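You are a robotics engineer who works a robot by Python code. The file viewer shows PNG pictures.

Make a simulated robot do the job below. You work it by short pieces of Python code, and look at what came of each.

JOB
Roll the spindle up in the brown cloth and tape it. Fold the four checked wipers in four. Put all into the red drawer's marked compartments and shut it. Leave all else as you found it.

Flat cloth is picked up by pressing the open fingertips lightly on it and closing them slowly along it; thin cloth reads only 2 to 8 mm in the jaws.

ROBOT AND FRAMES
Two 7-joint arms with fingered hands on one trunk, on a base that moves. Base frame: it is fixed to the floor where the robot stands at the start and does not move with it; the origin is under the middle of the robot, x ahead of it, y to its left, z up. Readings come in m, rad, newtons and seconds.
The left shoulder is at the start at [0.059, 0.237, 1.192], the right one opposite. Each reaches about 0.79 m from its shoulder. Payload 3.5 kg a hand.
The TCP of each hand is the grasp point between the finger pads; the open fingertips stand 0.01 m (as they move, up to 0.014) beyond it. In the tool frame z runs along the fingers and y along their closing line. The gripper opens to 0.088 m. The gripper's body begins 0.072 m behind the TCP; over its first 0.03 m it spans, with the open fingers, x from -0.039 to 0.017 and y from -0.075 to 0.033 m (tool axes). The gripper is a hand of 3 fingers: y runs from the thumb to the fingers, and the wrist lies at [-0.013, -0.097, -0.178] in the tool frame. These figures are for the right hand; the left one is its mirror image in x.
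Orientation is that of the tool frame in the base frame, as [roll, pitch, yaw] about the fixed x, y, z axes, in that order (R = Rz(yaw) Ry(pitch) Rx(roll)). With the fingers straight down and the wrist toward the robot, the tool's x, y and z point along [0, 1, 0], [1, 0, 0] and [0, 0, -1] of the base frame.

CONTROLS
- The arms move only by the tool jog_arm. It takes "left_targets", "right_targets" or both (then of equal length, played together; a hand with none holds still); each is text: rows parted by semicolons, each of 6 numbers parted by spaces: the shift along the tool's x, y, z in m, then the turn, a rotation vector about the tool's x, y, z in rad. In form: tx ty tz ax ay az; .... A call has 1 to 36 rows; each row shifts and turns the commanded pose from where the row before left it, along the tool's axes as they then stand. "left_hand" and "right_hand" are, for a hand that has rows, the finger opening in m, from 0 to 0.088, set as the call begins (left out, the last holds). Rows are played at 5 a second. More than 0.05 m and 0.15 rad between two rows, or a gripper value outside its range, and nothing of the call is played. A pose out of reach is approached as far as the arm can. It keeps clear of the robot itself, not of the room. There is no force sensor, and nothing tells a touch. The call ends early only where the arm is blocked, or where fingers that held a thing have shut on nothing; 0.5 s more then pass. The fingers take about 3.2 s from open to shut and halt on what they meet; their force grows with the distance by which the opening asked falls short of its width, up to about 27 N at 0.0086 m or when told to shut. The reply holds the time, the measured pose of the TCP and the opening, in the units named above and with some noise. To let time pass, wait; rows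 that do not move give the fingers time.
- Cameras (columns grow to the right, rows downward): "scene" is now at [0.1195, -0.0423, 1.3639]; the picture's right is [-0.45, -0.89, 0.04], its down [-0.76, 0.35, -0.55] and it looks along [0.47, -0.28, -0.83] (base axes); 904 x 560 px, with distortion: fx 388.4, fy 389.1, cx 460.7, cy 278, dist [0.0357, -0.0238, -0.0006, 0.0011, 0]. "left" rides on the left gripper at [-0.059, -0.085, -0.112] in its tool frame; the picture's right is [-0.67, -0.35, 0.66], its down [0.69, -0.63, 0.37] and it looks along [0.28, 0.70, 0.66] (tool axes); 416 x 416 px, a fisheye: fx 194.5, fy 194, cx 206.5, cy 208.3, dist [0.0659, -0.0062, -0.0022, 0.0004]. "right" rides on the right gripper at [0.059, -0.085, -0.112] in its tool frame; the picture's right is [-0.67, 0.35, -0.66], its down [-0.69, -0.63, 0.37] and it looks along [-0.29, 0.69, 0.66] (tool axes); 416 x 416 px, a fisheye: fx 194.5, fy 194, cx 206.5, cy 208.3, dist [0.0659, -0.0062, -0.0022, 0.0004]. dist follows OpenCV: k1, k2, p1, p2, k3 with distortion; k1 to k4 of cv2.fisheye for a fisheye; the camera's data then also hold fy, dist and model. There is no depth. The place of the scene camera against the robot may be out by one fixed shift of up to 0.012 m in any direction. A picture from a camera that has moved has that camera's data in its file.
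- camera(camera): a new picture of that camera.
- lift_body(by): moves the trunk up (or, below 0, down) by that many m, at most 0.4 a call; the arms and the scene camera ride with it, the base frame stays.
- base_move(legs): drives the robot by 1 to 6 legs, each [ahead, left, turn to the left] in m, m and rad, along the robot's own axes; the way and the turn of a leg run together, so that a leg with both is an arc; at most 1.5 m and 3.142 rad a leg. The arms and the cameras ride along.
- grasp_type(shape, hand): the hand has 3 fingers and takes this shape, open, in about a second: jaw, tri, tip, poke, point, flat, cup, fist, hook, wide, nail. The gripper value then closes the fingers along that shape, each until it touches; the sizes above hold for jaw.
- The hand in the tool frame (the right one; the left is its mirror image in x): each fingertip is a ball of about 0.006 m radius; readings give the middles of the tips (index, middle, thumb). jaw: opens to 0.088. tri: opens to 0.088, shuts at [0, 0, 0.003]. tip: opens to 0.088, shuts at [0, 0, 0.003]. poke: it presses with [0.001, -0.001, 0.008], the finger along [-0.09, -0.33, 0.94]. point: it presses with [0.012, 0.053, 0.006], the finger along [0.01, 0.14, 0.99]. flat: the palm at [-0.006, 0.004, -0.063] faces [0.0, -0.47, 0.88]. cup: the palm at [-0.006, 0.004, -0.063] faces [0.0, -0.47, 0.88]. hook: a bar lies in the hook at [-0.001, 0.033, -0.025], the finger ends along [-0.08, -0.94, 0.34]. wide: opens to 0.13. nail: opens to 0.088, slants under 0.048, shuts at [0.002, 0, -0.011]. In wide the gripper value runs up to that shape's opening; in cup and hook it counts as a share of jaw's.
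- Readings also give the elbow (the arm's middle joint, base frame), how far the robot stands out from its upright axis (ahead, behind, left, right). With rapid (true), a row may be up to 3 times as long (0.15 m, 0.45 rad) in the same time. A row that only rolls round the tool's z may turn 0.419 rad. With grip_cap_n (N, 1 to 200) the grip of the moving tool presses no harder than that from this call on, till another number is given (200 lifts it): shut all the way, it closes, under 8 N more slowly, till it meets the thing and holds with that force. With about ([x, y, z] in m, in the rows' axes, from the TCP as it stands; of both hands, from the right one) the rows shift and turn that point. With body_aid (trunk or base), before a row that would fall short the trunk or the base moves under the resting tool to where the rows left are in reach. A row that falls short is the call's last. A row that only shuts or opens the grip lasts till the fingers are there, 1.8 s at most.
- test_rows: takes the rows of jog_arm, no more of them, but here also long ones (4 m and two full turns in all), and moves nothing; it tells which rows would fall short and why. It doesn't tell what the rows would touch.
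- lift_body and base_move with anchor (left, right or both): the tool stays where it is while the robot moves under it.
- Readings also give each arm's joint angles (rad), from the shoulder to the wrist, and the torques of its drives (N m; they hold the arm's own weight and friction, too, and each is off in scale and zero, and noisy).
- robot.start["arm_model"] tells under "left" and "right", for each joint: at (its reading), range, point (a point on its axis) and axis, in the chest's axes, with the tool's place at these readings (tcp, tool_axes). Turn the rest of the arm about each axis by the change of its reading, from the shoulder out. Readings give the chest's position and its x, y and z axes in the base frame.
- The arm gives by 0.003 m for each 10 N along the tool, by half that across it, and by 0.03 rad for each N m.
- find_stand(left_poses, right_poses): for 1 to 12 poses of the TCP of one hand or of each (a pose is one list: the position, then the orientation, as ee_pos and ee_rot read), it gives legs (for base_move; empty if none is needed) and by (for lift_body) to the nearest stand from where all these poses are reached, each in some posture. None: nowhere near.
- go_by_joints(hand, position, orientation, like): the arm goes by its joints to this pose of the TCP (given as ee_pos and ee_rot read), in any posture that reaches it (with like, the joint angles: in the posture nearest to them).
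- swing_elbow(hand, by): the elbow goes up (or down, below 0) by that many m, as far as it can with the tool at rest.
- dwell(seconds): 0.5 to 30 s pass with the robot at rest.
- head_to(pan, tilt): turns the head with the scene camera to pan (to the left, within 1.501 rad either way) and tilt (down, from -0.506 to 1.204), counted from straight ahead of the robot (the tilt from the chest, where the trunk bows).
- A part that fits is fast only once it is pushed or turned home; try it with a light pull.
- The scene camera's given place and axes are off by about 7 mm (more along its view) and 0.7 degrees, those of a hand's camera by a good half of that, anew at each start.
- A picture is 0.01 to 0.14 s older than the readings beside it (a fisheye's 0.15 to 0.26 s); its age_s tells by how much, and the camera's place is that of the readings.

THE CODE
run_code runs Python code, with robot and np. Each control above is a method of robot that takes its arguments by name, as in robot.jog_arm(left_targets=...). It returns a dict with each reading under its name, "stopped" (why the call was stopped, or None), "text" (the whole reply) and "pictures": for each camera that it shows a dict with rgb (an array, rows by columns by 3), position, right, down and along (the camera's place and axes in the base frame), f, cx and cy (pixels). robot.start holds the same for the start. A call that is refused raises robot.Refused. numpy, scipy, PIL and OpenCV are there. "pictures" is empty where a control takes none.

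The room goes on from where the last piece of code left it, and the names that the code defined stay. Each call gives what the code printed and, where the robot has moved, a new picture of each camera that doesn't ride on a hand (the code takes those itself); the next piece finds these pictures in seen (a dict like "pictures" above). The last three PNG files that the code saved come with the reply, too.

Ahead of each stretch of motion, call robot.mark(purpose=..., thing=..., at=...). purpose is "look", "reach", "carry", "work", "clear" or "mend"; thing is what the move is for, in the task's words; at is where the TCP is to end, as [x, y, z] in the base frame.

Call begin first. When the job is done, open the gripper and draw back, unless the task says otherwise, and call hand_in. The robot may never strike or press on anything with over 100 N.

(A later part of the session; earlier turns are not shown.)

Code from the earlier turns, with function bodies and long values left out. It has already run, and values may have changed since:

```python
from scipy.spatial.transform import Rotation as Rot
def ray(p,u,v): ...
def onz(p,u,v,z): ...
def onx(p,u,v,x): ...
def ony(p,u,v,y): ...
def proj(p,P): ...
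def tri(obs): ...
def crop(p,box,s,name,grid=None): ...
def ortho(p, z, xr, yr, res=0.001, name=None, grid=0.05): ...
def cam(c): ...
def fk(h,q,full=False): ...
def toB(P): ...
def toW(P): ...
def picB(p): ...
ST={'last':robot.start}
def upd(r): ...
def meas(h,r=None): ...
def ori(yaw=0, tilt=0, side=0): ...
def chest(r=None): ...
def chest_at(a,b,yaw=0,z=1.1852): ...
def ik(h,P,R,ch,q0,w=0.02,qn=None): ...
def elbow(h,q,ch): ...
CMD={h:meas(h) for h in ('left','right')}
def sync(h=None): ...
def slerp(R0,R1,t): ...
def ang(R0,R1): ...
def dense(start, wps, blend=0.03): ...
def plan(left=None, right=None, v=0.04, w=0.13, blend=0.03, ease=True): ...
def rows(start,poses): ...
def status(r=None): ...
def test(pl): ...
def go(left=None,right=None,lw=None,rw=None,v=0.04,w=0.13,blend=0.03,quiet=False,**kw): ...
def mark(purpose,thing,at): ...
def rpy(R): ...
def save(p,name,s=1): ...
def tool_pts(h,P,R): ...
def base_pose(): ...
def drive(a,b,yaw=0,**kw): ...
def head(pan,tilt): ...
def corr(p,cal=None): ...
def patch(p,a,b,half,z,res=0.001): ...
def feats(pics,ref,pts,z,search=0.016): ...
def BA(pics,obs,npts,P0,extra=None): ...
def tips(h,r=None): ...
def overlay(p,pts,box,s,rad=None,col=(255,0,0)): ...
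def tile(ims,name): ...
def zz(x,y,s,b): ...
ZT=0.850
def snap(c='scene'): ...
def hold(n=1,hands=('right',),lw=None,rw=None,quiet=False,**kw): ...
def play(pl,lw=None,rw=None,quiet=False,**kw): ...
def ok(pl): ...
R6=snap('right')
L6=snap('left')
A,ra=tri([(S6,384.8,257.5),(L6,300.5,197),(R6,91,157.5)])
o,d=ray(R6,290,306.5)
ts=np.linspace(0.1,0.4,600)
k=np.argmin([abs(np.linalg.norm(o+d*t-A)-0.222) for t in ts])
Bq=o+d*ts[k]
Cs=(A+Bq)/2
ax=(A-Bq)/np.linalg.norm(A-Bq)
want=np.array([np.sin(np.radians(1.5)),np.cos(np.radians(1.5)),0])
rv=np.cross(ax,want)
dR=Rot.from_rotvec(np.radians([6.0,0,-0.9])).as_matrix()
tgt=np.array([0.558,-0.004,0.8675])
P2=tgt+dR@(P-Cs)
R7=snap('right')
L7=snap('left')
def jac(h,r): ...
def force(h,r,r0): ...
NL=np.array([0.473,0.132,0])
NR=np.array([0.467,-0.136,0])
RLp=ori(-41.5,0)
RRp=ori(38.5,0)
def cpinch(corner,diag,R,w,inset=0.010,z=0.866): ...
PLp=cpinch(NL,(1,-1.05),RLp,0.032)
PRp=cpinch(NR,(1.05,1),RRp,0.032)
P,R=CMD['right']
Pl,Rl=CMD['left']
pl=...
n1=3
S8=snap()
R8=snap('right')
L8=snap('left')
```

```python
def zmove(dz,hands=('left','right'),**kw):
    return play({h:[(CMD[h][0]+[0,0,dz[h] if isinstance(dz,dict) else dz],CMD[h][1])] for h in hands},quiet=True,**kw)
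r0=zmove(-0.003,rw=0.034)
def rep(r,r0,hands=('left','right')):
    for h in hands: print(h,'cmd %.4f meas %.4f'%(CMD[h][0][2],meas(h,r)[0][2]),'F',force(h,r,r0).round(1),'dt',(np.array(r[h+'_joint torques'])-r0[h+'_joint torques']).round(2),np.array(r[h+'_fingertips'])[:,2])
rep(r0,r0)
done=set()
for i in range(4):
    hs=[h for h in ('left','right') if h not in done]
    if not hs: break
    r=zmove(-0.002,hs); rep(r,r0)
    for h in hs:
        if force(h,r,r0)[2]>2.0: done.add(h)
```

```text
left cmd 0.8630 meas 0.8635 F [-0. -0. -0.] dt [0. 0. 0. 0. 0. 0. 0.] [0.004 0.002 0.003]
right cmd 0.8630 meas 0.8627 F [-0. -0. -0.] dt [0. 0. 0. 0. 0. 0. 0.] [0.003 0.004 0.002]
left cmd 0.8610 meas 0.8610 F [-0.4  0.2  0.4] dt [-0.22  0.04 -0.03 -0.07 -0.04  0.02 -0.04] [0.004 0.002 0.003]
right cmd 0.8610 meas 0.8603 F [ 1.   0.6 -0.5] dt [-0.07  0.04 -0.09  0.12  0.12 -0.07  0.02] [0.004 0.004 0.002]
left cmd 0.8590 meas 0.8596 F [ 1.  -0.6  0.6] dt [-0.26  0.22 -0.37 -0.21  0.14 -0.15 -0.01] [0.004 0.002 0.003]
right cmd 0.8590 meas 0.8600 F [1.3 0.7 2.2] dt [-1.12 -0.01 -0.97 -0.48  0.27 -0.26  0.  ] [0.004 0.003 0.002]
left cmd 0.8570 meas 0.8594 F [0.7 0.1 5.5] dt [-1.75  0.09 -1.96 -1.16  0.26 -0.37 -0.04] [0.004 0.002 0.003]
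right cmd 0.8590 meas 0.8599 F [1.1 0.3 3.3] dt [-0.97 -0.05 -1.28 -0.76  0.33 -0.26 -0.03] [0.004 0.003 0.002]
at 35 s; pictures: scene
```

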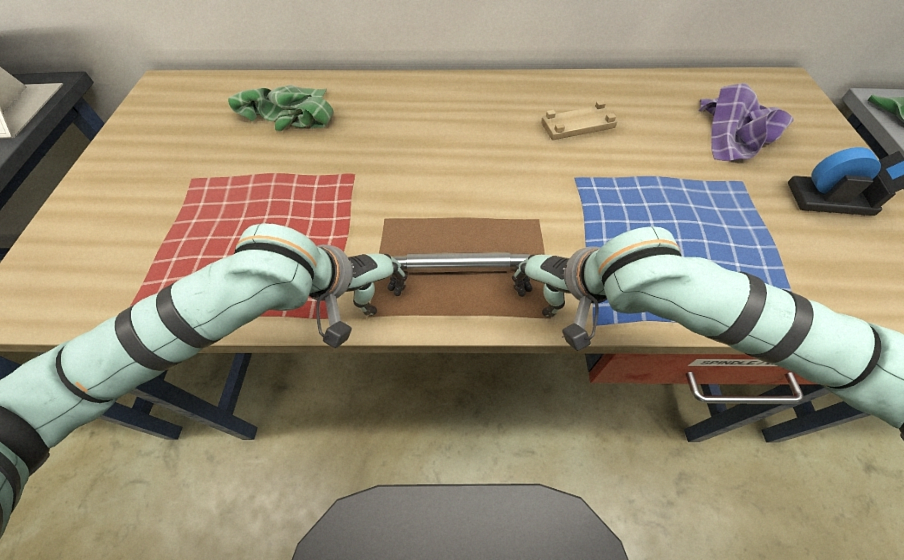

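```python
ZC=0.860
mark('work','brown cloth',[0.59,-0.11,0.88])
pl={}
for h,yaw in (('left',-41.5),('right',38.5)):
    P,R=CMD[h]; P=P.copy(); P[2]=0.8575; R2=ori(yaw,1.5); y=ori(yaw,0)[:,1]
    pl[h]=[(P+y*0.001*i,R2) for i in range(7)]
r=play(pl,lw=0.0,rw=0.0); rep(r,r0)
print(r['left_fingertips'],r['right_fingertips'])
S9=snap();R9=snap('right');L9=snap('left')
crop(S9,(330,220,630,350),4,'a.png',10)
tile([overlay(L9,[],(150,170,300,320),4),overlay(R9,[],(120,170,270,320),4)],'b.png')
tile([overlay(L9,[],(190,0,310,120),5),overlay(R9,[],(100,0,220,120),5)],'c.png')
```

```text
left [0.5   0.106 0.86 ] dP [-0.7 -0.   2.9] dR 0.004 w 0.0 elb [0.276 0.419 0.996] q [0.593, 0.778, -0.735, 2.077, 1.075, -1.358, 0.757]
right [ 0.496 -0.111  0.86 ] dP [-0.5 -0.   2.9] dR 0.005 w 0.0 elb [ 0.282 -0.433  1.017] q [0.653, 0.857, -0.838, 2.108, 1.025, -1.302, 0.892]
base [ 0.069 -0.002] -0.2 chest [0.071 0.    1.184] t 37.1 stopped None
left cmd 0.8575 meas 0.8604 F [-0.8  0.5  5.9] dt [-1.81  0.73 -1.81 -1.34  0.01 -0.34 -0.03] [0.003 0.005 0.003]
right cmd 0.8575 meas 0.8604 F [0.1 0.  7. ] dt [-3.23 -0.08 -2.19 -1.4   0.22 -0.47 -0.07] [0.004 0.004 0.004]
[[-0.0048, 0.0022, 0.0028], [0.009, 0.0009, 0.0046], [0.0003, -0.0084, 0.0027]] [[0.0045, 0.002, 0.0041], [-0.0091, -0.0004, 0.0039], [0.0004, -0.0103, 0.0036]]
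at 38 s; pictures: scene, a.png, b.png, c.png
```

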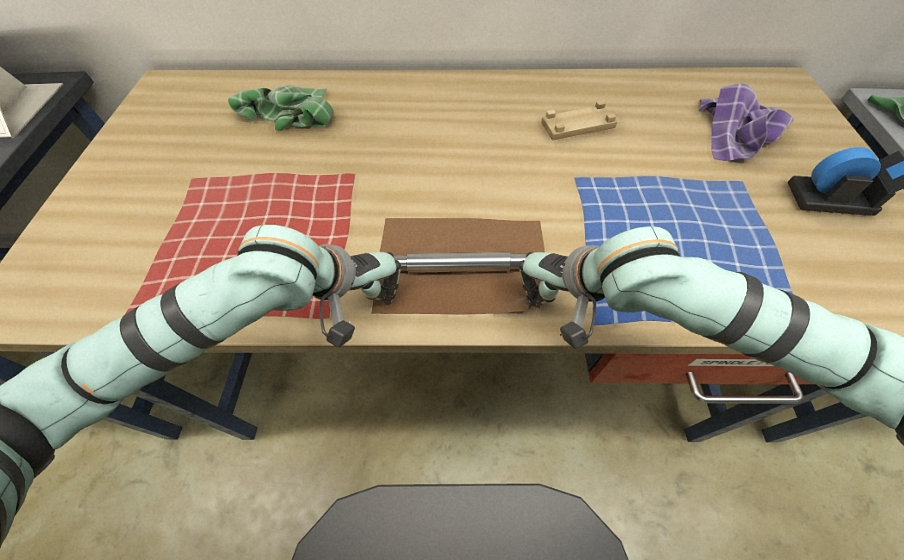

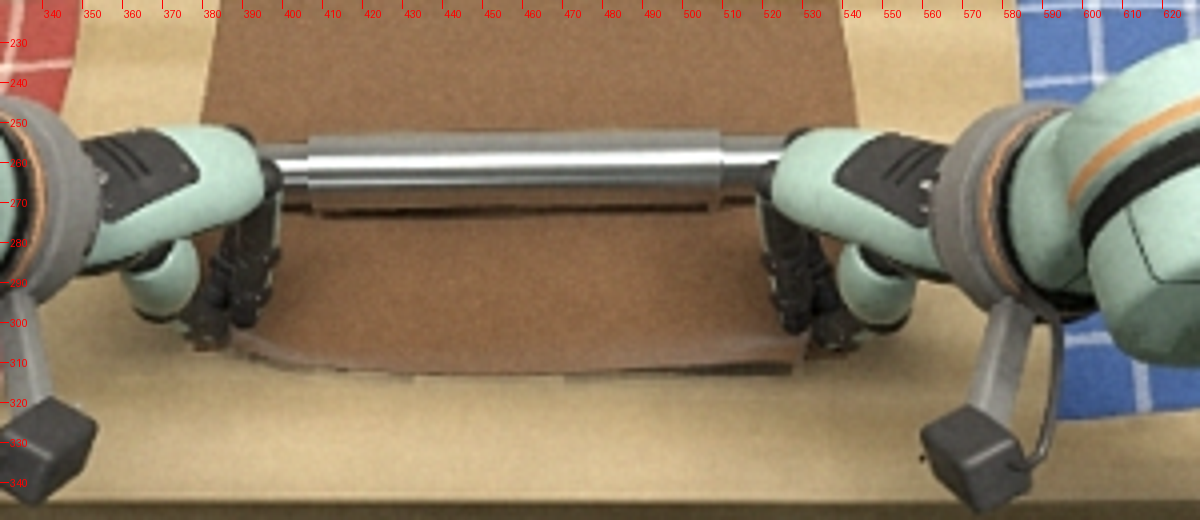

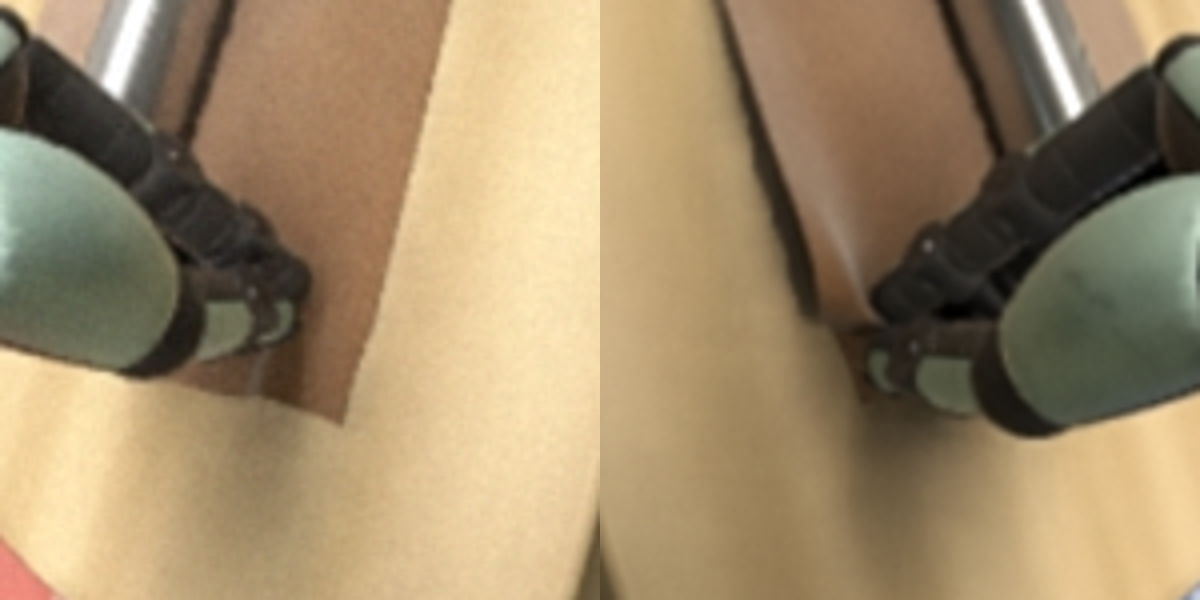

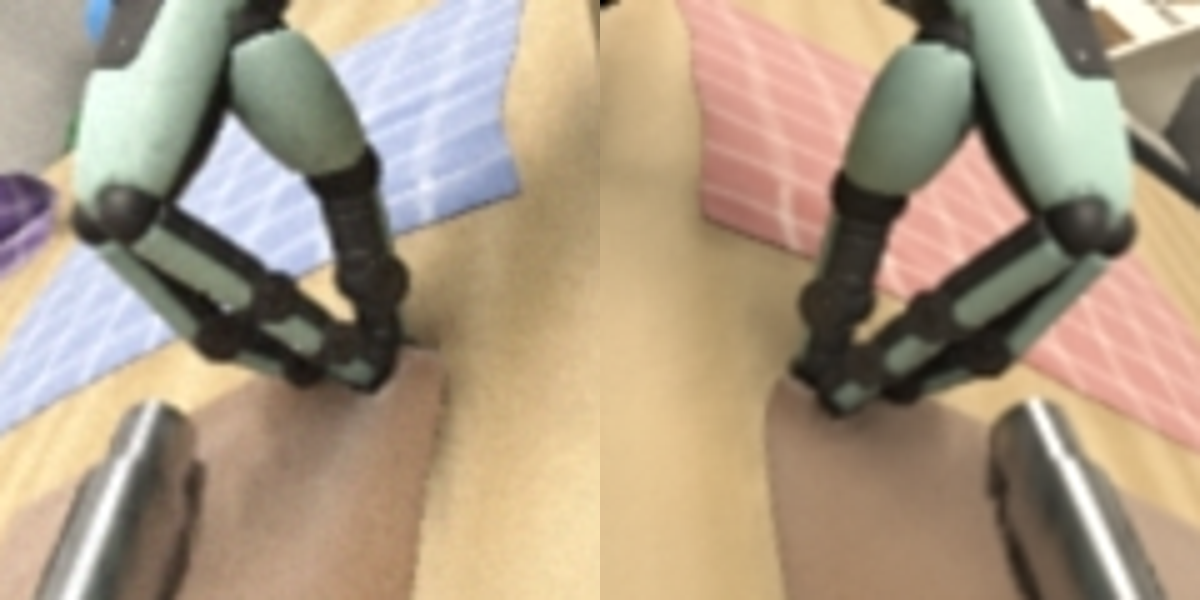

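```python
bl,br=CMD['left'][0][1],CMD['right'][0][1]
def both(ptsaz,tilt=1.5,db=0.0):
    return dict(left=[([a+0.002,bl+db,z],ori(-41.5,tilt)) for a,z in ptsaz],right=[([a-0.002,br-db,z],ori(38.5,tilt)) for a,z in ptsaz])
go(**both([(0.502,0.875),(0.514,0.894),(0.532,0.905)]),v=0.010,blend=0.01)
print(ST['last']['left_fingertips'],ST['last']['right_fingertips'])
S9=snap();R9=snap('right');L9=snap('left')
crop(S9,(330,200,630,350),4,'a.png',10)
tile([overlay(L9,[],(150,0,330,320),3),overlay(R9,[],(90,0,270,320),3)],'b.png')
```

```text
left [0.534 0.106 0.906] dP [-0.2 -0.2  1.2] dR 0.002 w 0.0 elb [0.307 0.414 1.02 ] q [0.723, 0.787, -0.686, 2.03, 1.232, -1.438, 0.766]
right [ 0.53  -0.112  0.905] dP [-0.4 -0.3  0. ] dR 0.004 w 0.0 elb [ 0.311 -0.43   1.045] q [0.785, 0.874, -0.801, 2.063, 1.187, -1.354, 0.885]
base [ 0.069 -0.002] -0.3 chest [ 0.073 -0.     1.185] t 42.0 stopped None
[[-0.0083, 0.0002, 0.0028], [0.0098, 0.0007, 0.0035], [0.0013, 0.0033, -0.0006]] [[0.0038, -0.0059, 0.0002], [-0.0098, 0.0015, 0.0036], [-0.0011, -0.0037, 0.0008]]
at 43 s; pictures: scene, a.png, b.png
```

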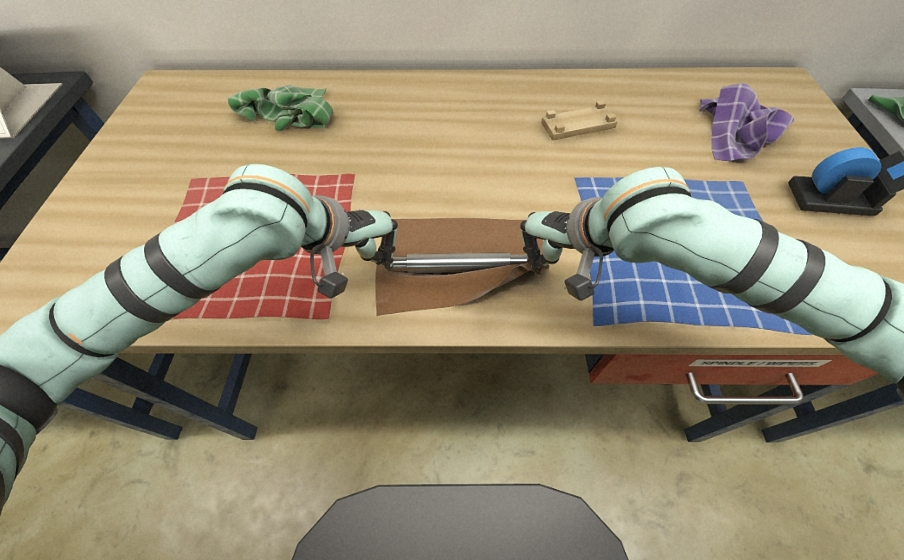

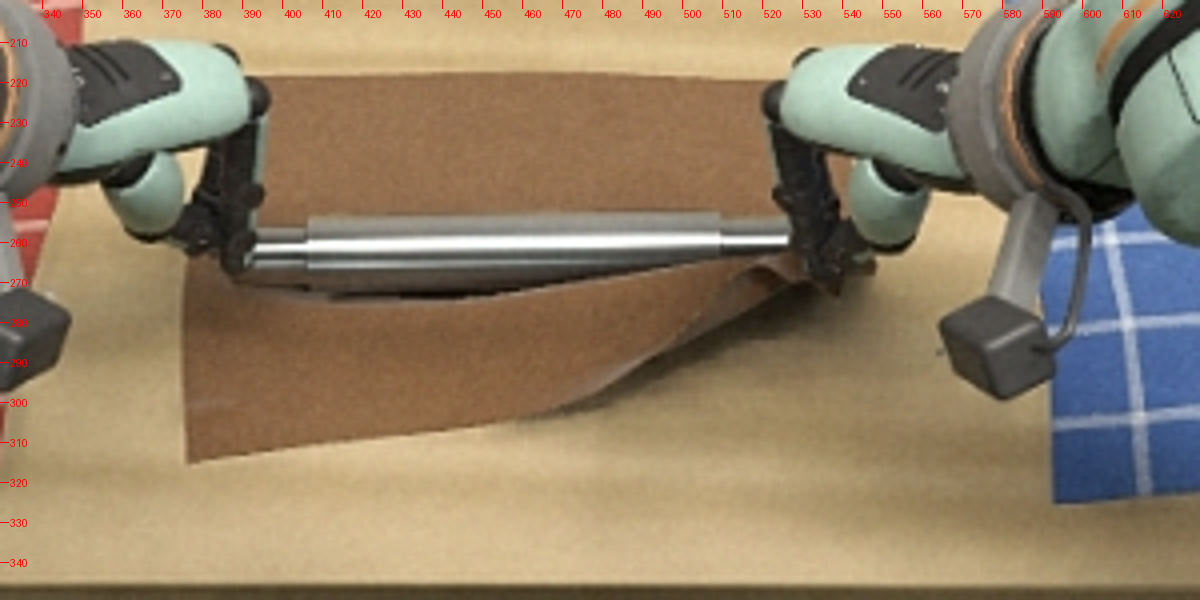

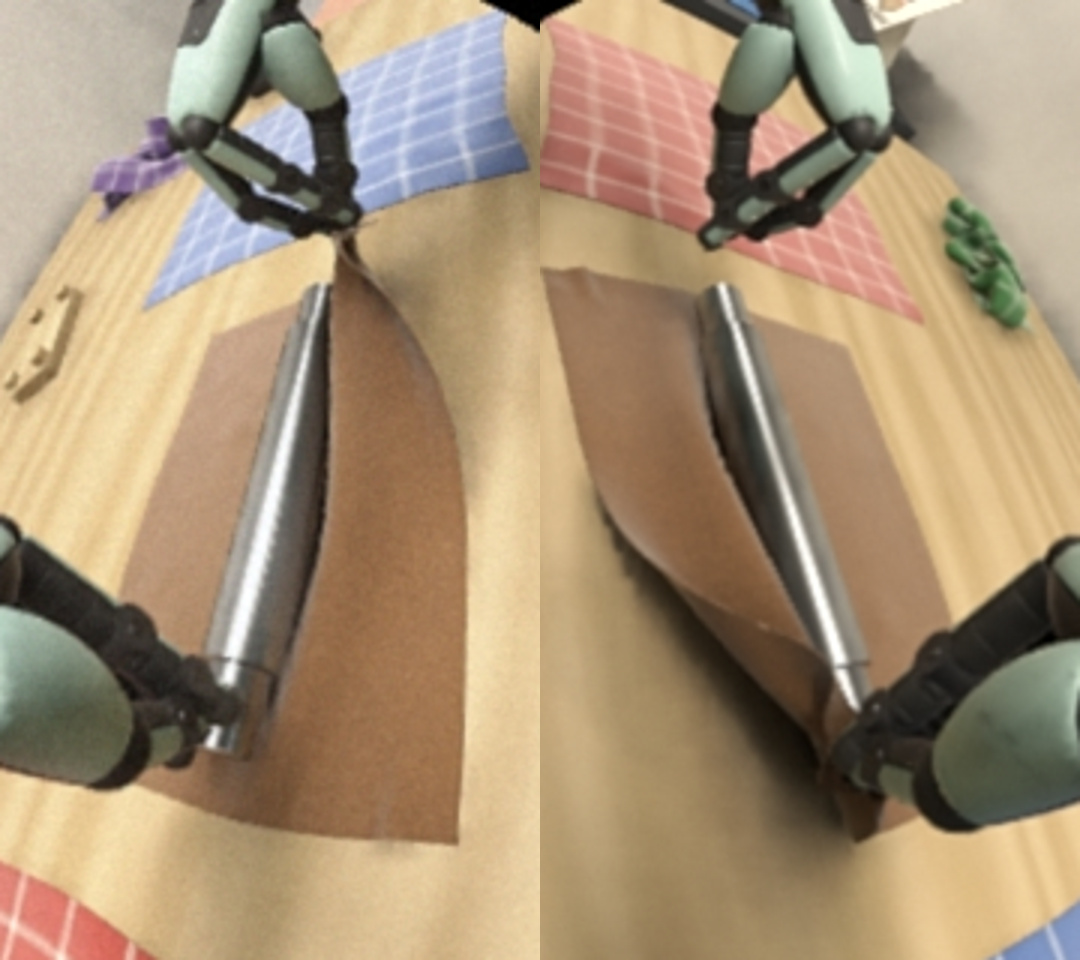

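```python
X,res=tri([(S9,376.3,315),(L9,150+459/3-.5,843/3-.5)]); print(X,res,onz(S9,376.3,315,ZT))
ortho(S9,ZT,(0.42,0.70),(-0.2,0.2),0.0004,'a.png',0.02)
save(R9,'b.png',2)
```

```text
[0.474 0.119 0.854] [0.0004, 0.0004] [0.476 0.12  0.85 ]
at 43 s; pictures: a.png, b.png
```

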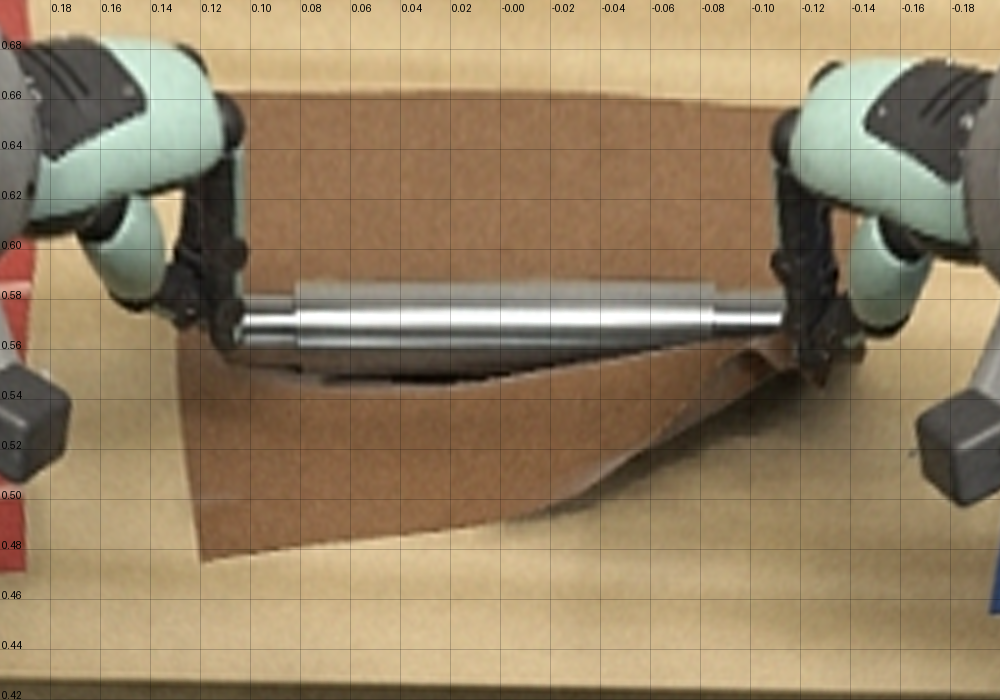

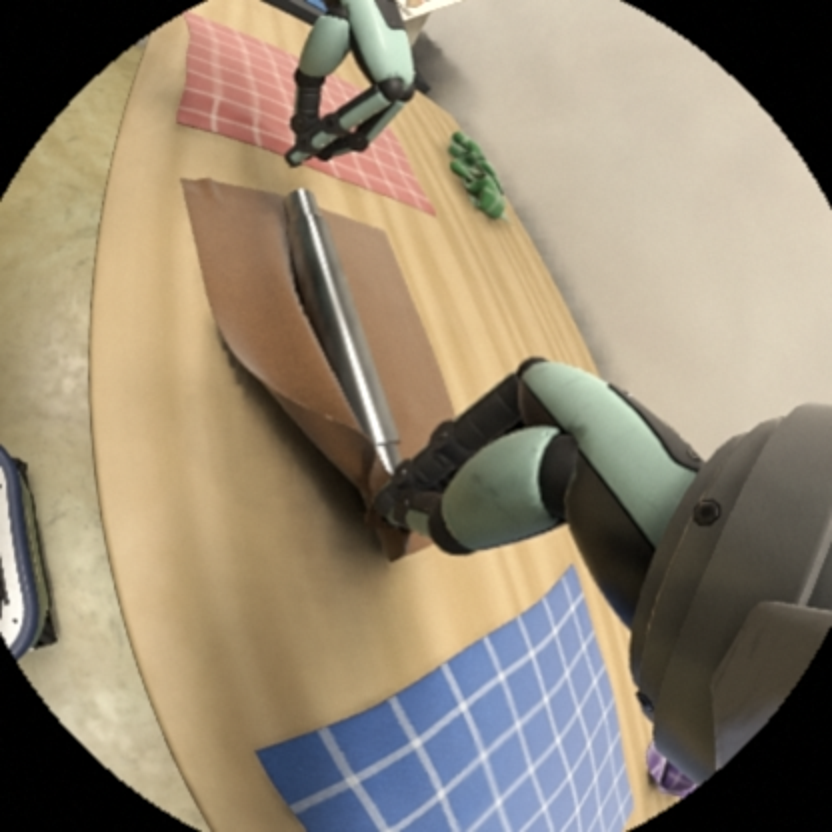

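```python
mark('mend','brown cloth',[0.5,0.095,0.86])
yaw=-50; Rp=ori(yaw,3); y=ori(yaw,0)[:,1]
Pp=cpinch(np.array([0.475,0.119,0]),(1,-0.9),ori(yaw,0),0.038,inset=0.009,z=0.8578); print(Pp)
P,R=CMD['left']
r0=go(left=[(Pp+[0,0,0.035],Rp),(Pp+[0,0,0.009],Rp)],lw=0.038,v=[0.008,0.008],blend=0.015,grip_cap_n=12)
r=go(left=[(Pp,Rp)],v=0.005,quiet=True); rep(r,r0,['left'])
La=snap('left')
r=play({'left':[(Pp+y*0.0014*i,ori(yaw,3+0.3*i)) for i in range(8)]},lw=0.0); rep(r,r0,['left']); print(r['left_fingertips'])
S9=snap();R9=snap('right');L9=snap('left')
crop(S9,(330,220,630,350),4,'a.png',10)
tile([overlay(La,[],(150,170,300,320),4),overlay(L9,[],(150,170,300,320),4)],'b.png')
tile([overlay(R9,[],(70,20,190,140),6)],'c.png')
```

```text
[0.498 0.093 0.858]
left [0.498 0.094 0.868] dP [0.1 0.6 0.8] dR 0.003 w 0.0386 elb [0.278 0.419 0.998] q [0.604, 0.782, -0.726, 2.068, 1.161, -1.292, 0.567]
right [ 0.529 -0.112  0.905] dP [-0.5 -0.2 -0.3] dR 0.004 w 0.0 elb [ 0.31  -0.43   1.044] q [0.785, 0.874, -0.801, 2.061, 1.187, -1.354, 0.885]
base [ 0.069 -0.002] -0.3 chest [ 0.073 -0.     1.185] t 45.3 stopped None
left cmd 0.8578 meas 0.8608 F [0.2 0.5 5.8] dt [-1.26  0.09 -1.98 -1.36  0.15 -0.44  0.02] [0.003 0.003 0.002]
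left [0.504 0.086 0.86 ] dP [-0.3  0.5  2. ] dR 0.003 w 0.0 elb [0.275 0.413 0.99 ] q [0.586, 0.75, -0.728, 2.035, 1.11, -1.236, 0.531]
right [ 0.529 -0.112  0.905] dP [-0.8 -0.2 -0.1] dR 0.004 w 0.0 elb [ 0.311 -0.429  1.044] q [0.785, 0.873, -0.801, 2.059, 1.187, -1.354, 0.883]
base [ 0.069 -0.002] -0.3 chest [0.072 0.    1.185] t 51.2 stopped None
left cmd 0.8578 meas 0.8598 F [0.4 0.1 3.2] dt [-0.42 -0.12 -1.28 -0.68  0.09 -0.32  0.02] [0.002 0.002 0.002]
[[-0.0042, -0.0018, 0.0017], [0.0092, -0.0032, 0.0024], [0.0019, -0.0052, 0.0017]]
at 52 s; pictures: scene, a.png, b.png, c.png
```

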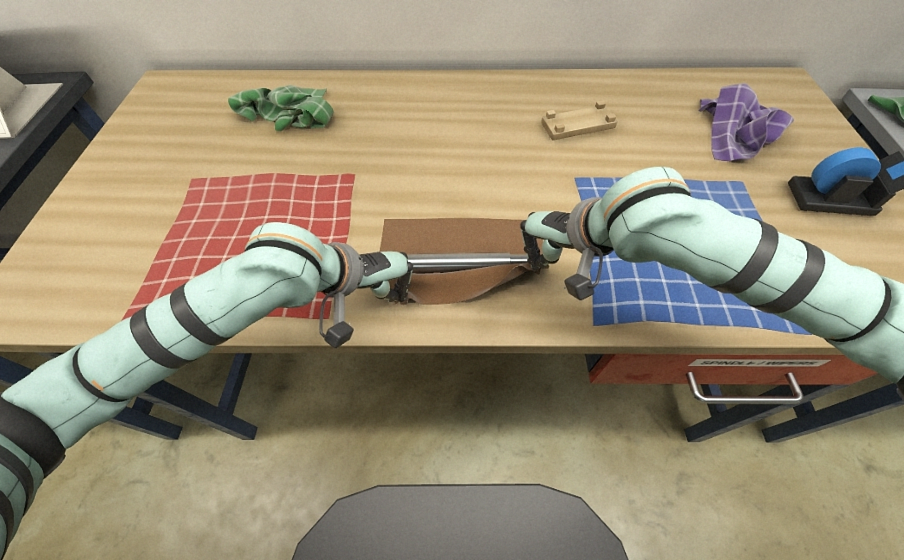

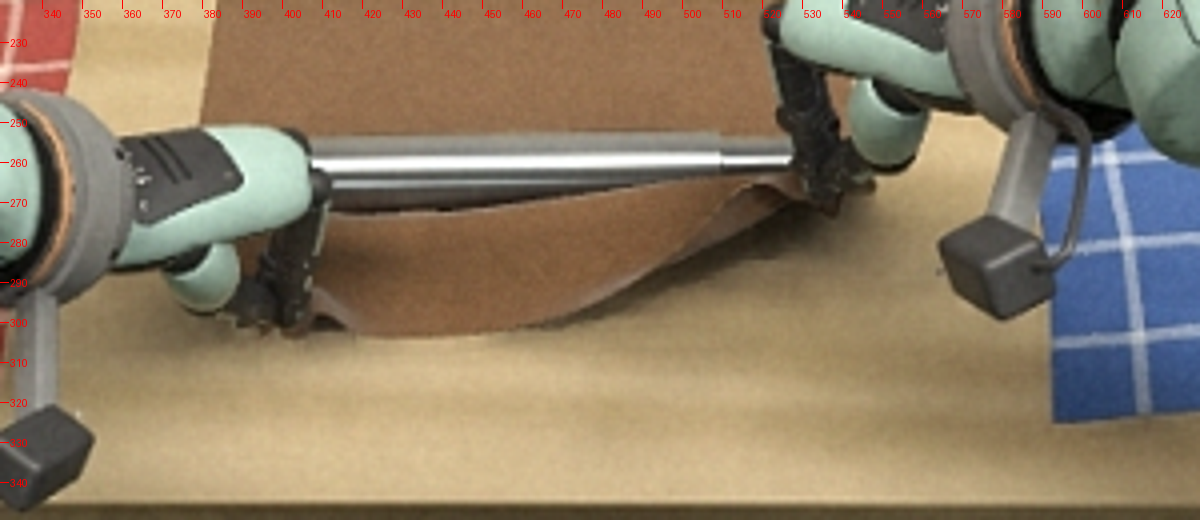

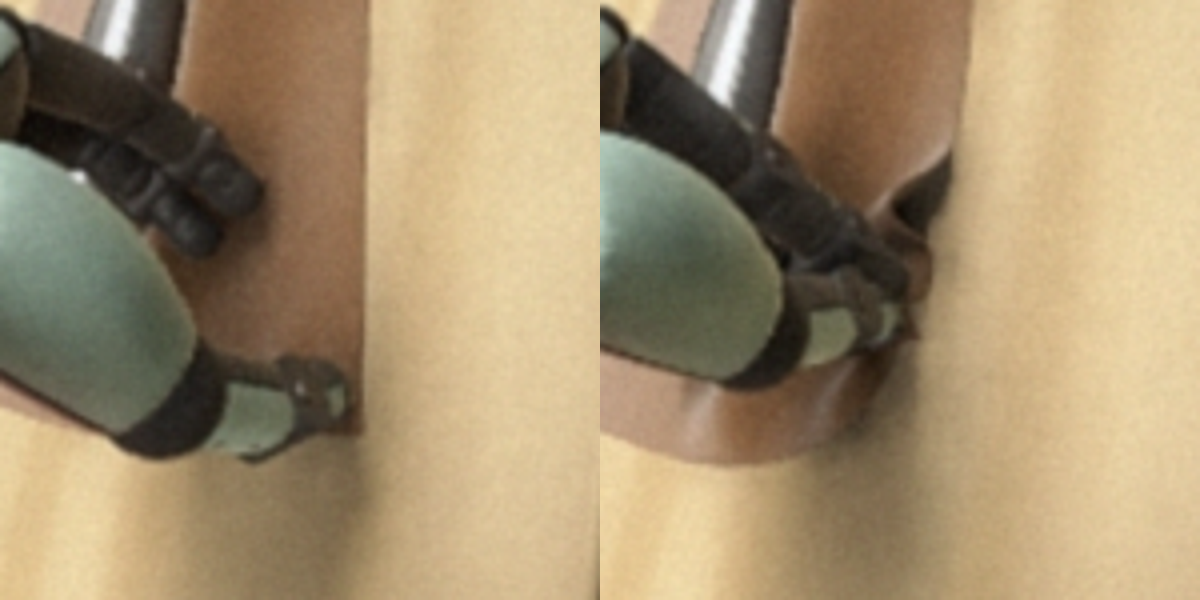

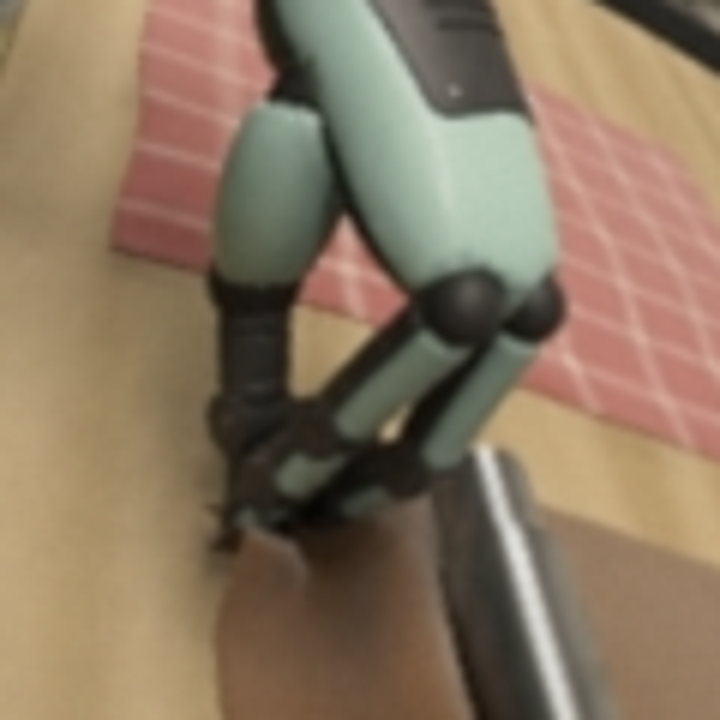

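```python
mark('work','brown cloth',[0.585,-0.11,0.89])
RL_=ori(-46,5)
go(left=[([0.507,0.092,0.880],RL_),([0.518,0.099,0.898],RL_),([0.533,0.103,0.906],RL_)],v=0.012,blend=0.01,quiet=True)
S9=snap(); crop(S9,(330,200,630,350),4,'a.png',10)
R9=snap('right');L9=snap('left')
tile([overlay(L9,[],(150,0,330,320),3),overlay(R9,[],(90,0,270,320),3)],'b.png')
status()
```

```text
left [0.533 0.103 0.906] dP [0.3 0.  0.5] dR 0.003 w 0.0 elb [0.297 0.419 1.014] q [0.679, 0.792, -0.653, 2.032, 1.237, -1.339, 0.616]
right [ 0.53  -0.112  0.905] dP [-0.4 -0.2 -0.3] dR 0.004 w 0.0 elb [ 0.311 -0.43   1.044] q [0.785, 0.874, -0.801, 2.063, 1.187, -1.354, 0.887]
base [ 0.069 -0.002] -0.3 chest [0.073 0.    1.184] t 54.1 stopped None
at 55 s; pictures: scene, a.png, b.png
```

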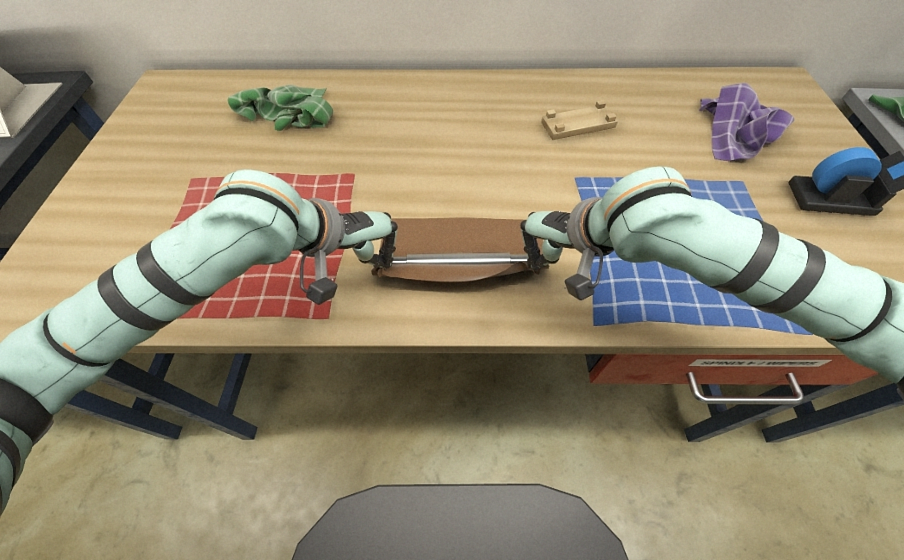

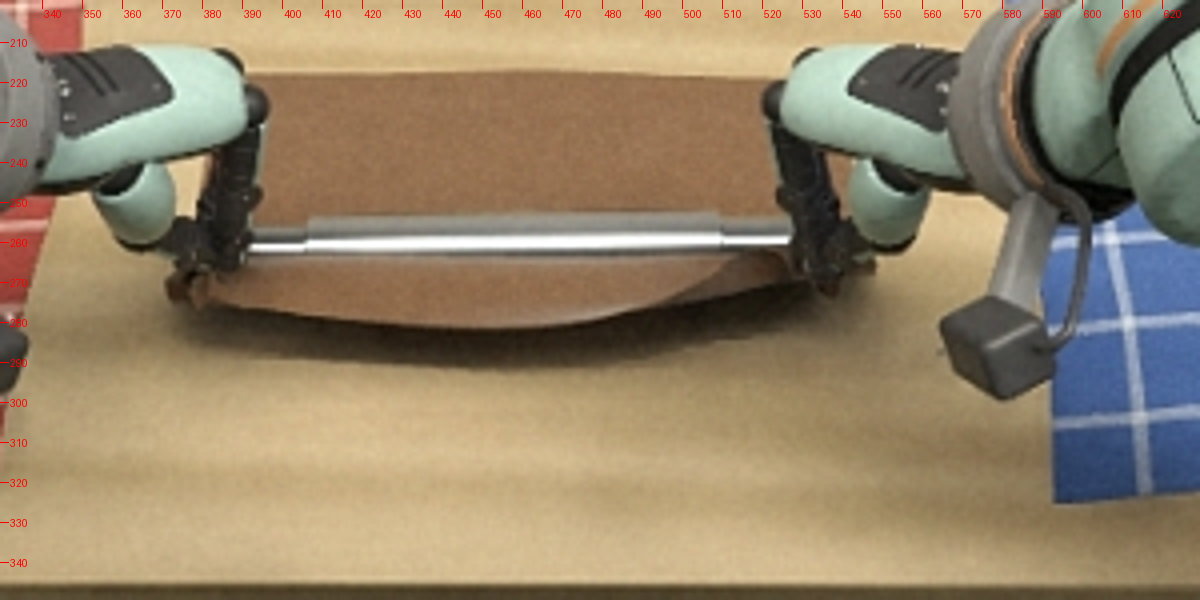

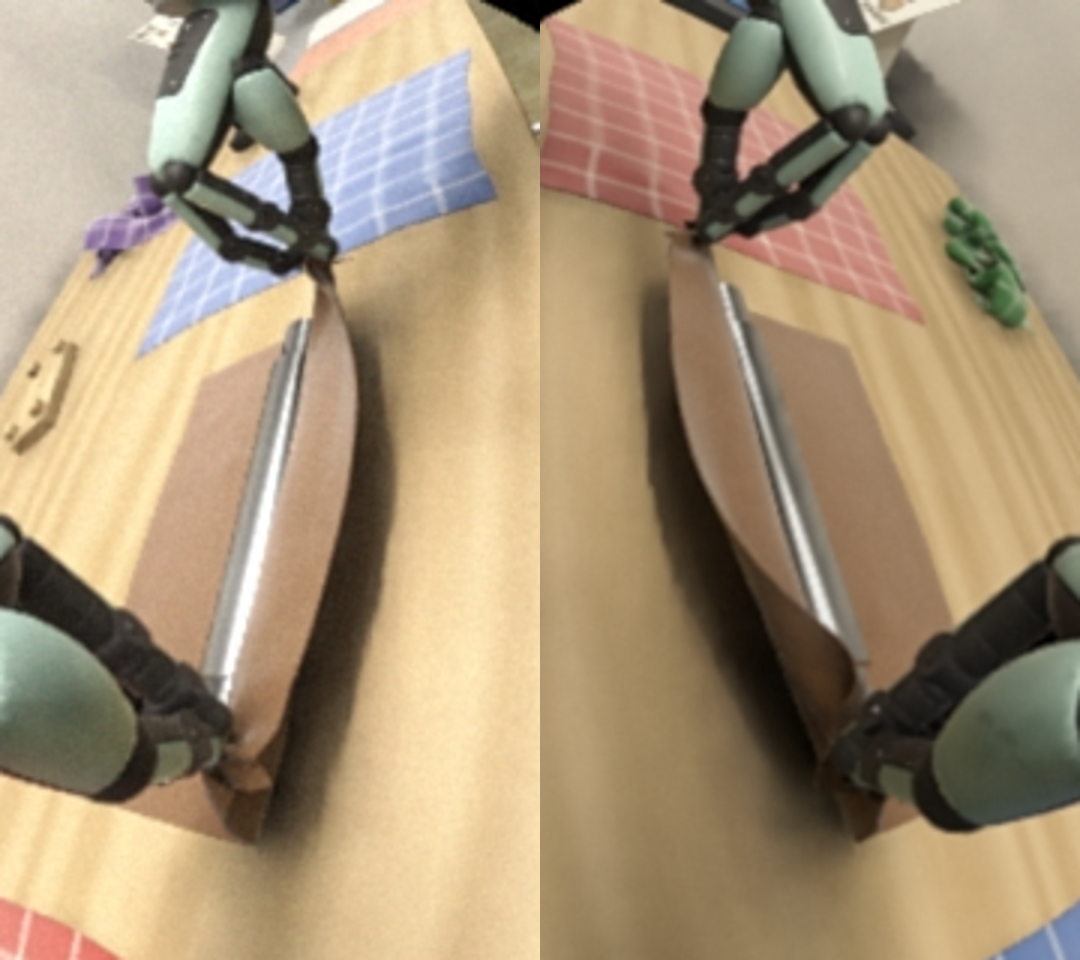

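```python
def Ry(d): return Rot.from_euler('y',d,degrees=True).as_matrix()
RL0,RR0=CMD['left'][1],CMD['right'][1]
def both(l):
    return dict(left=[([a+0.002,0.103+db,z],Ry(t)@RL0) for a,z,t,db in l],right=[([a-0.002,-0.112-db,z],Ry(t)@RR0) for a,z,t,db in l])
pl=ok(plan(**both([(0.556,0.903,10,0.002),(0.578,0.894,22,0.004)]),v=0.010,w=0.08,blend=0.01))
play(pl)
def look3(sb=(330,170,630,340),lb=(150,0,330,320),rb=(90,0,270,320),s=4):
    global S9,R9,L9
    S9=snap();R9=snap('right');L9=snap('left')
    crop(S9,sb,s,'a.png',10)
    tile([overlay(L9,[],lb,3),overlay(R9,[],rb,3)],'b.png')
look3()
```

```text
7 rows: every row is in reach
left fingertips at the last pose, as now bent (base frame): [[0.554, 0.187, 0.894], [0.56, 0.198, 0.89], [0.555, 0.194, 0.893]]
right fingertips at the last pose, as now bent (base frame): [[0.58, -0.034, 0.896], [0.593, -0.038, 0.887], [0.585, -0.036, 0.893]]
left [0.58  0.107 0.895] dP [-0.3 -0.2  0.6] dR 0.006 w 0.0 elb [0.355 0.379 1.048] q [0.93, 0.705, -0.724, 1.534, 1.735, -1.492, 0.496]
right [ 0.576 -0.116  0.893] dP [-0.4 -0.4 -1. ] dR 0.006 w 0.0 elb [ 0.362 -0.387  1.071] q [1.009, 0.763, -0.857, 1.56, 1.724, -1.478, 0.668]
base [ 0.069 -0.002] -0.3 chest [0.074 0.    1.184] t 57.5 stopped None
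at 58 s; pictures: scene, a.png, b.png
```

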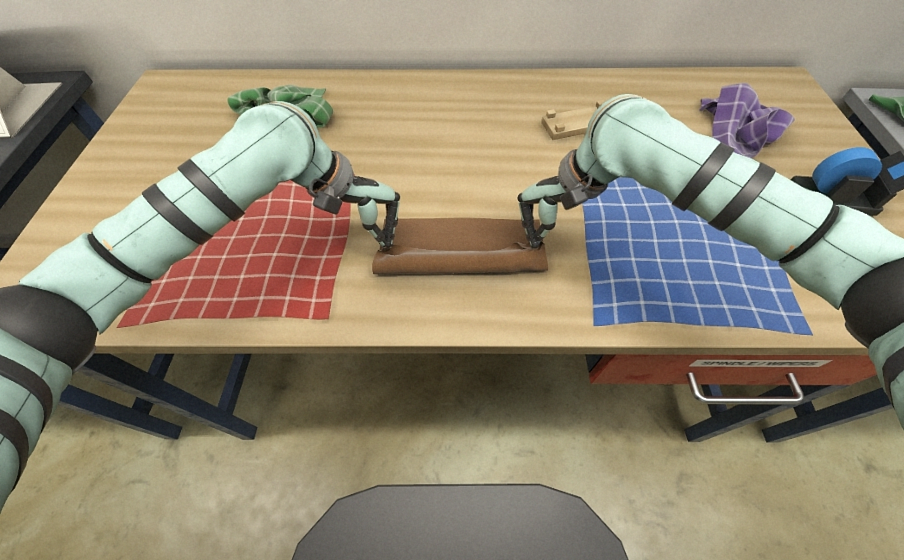

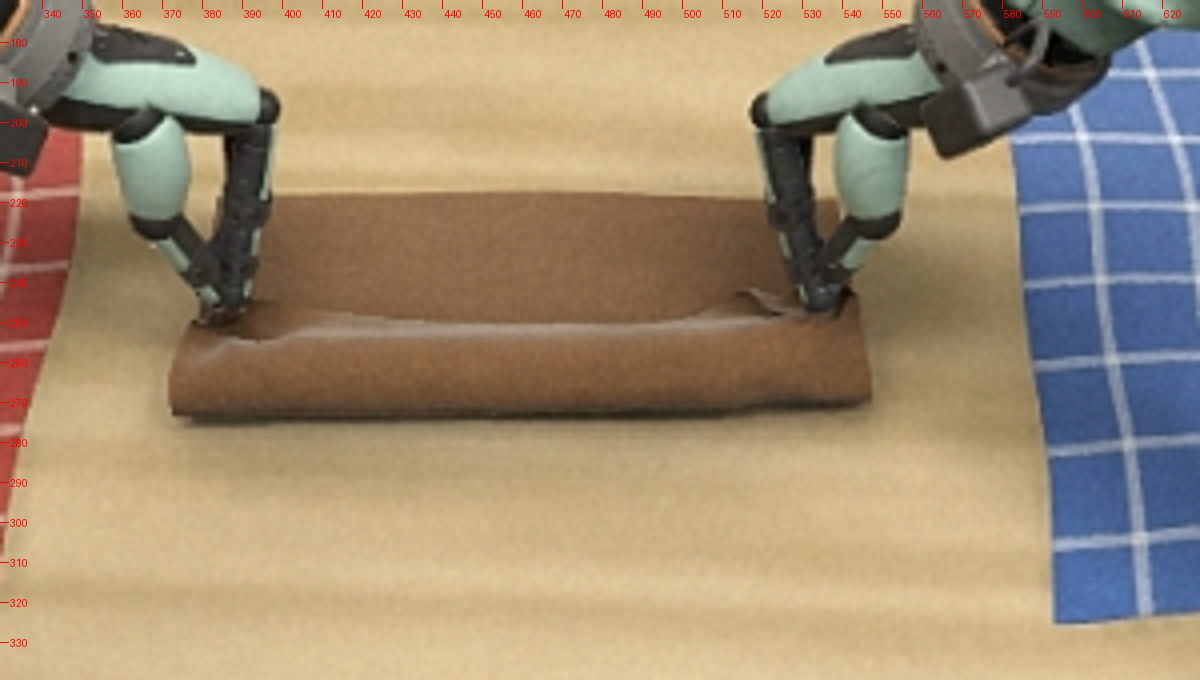

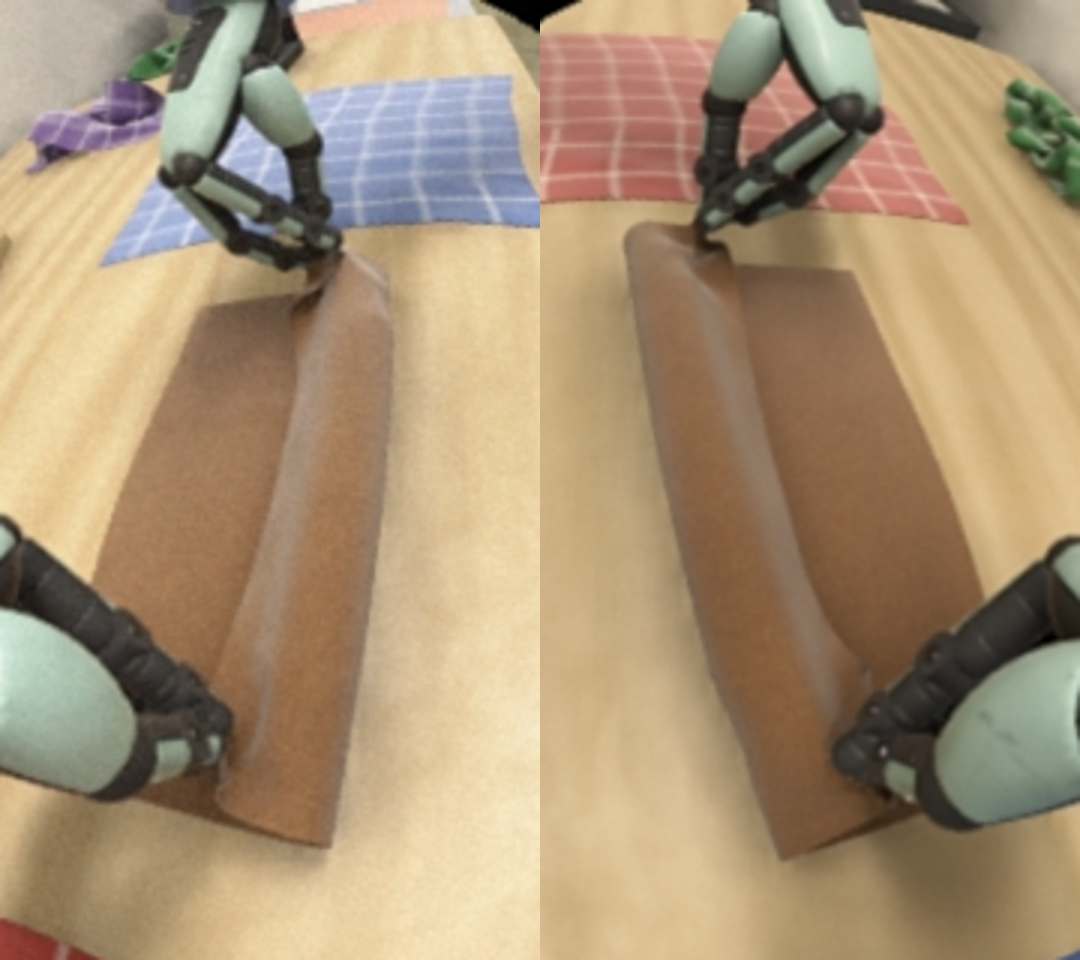

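```python
go(**both([(0.587,0.884,22,0.005)]),v=0.007,quiet=True)
mark('clear','brown cloth',[0.59,-0.11,0.94])
pl=plan(**both([(0.590,0.885,22,0.003),(0.594,0.888,22,0.002)]),v=0.002,ease=False)
play(pl,lw=0.03,rw=0.03,quiet=True); print(ST['last']['left_width'],ST['last']['right_width'])
go(**both([(0.596,0.915,15,0.002)]),v=0.012)
look3()
```

```text
0.03 0.0294
left [0.598 0.104 0.915] dP [-0.3 -0.5  0.4] dR 0.004 w 0.03 elb [0.358 0.38  1.053] q [0.946, 0.716, -0.702, 1.578, 1.646, -1.445, 0.483]
right [ 0.594 -0.115  0.914] dP [-0.3 -0.7 -0.7] dR 0.001 w 0.0294 elb [ 0.364 -0.39   1.078] q [1.026, 0.777, -0.834, 1.602, 1.637, -1.436, 0.668]
base [ 0.069 -0.002] -0.3 chest [ 0.074 -0.     1.184] t 62.0 stopped None
at 62 s; pictures: scene, a.png, b.png
```

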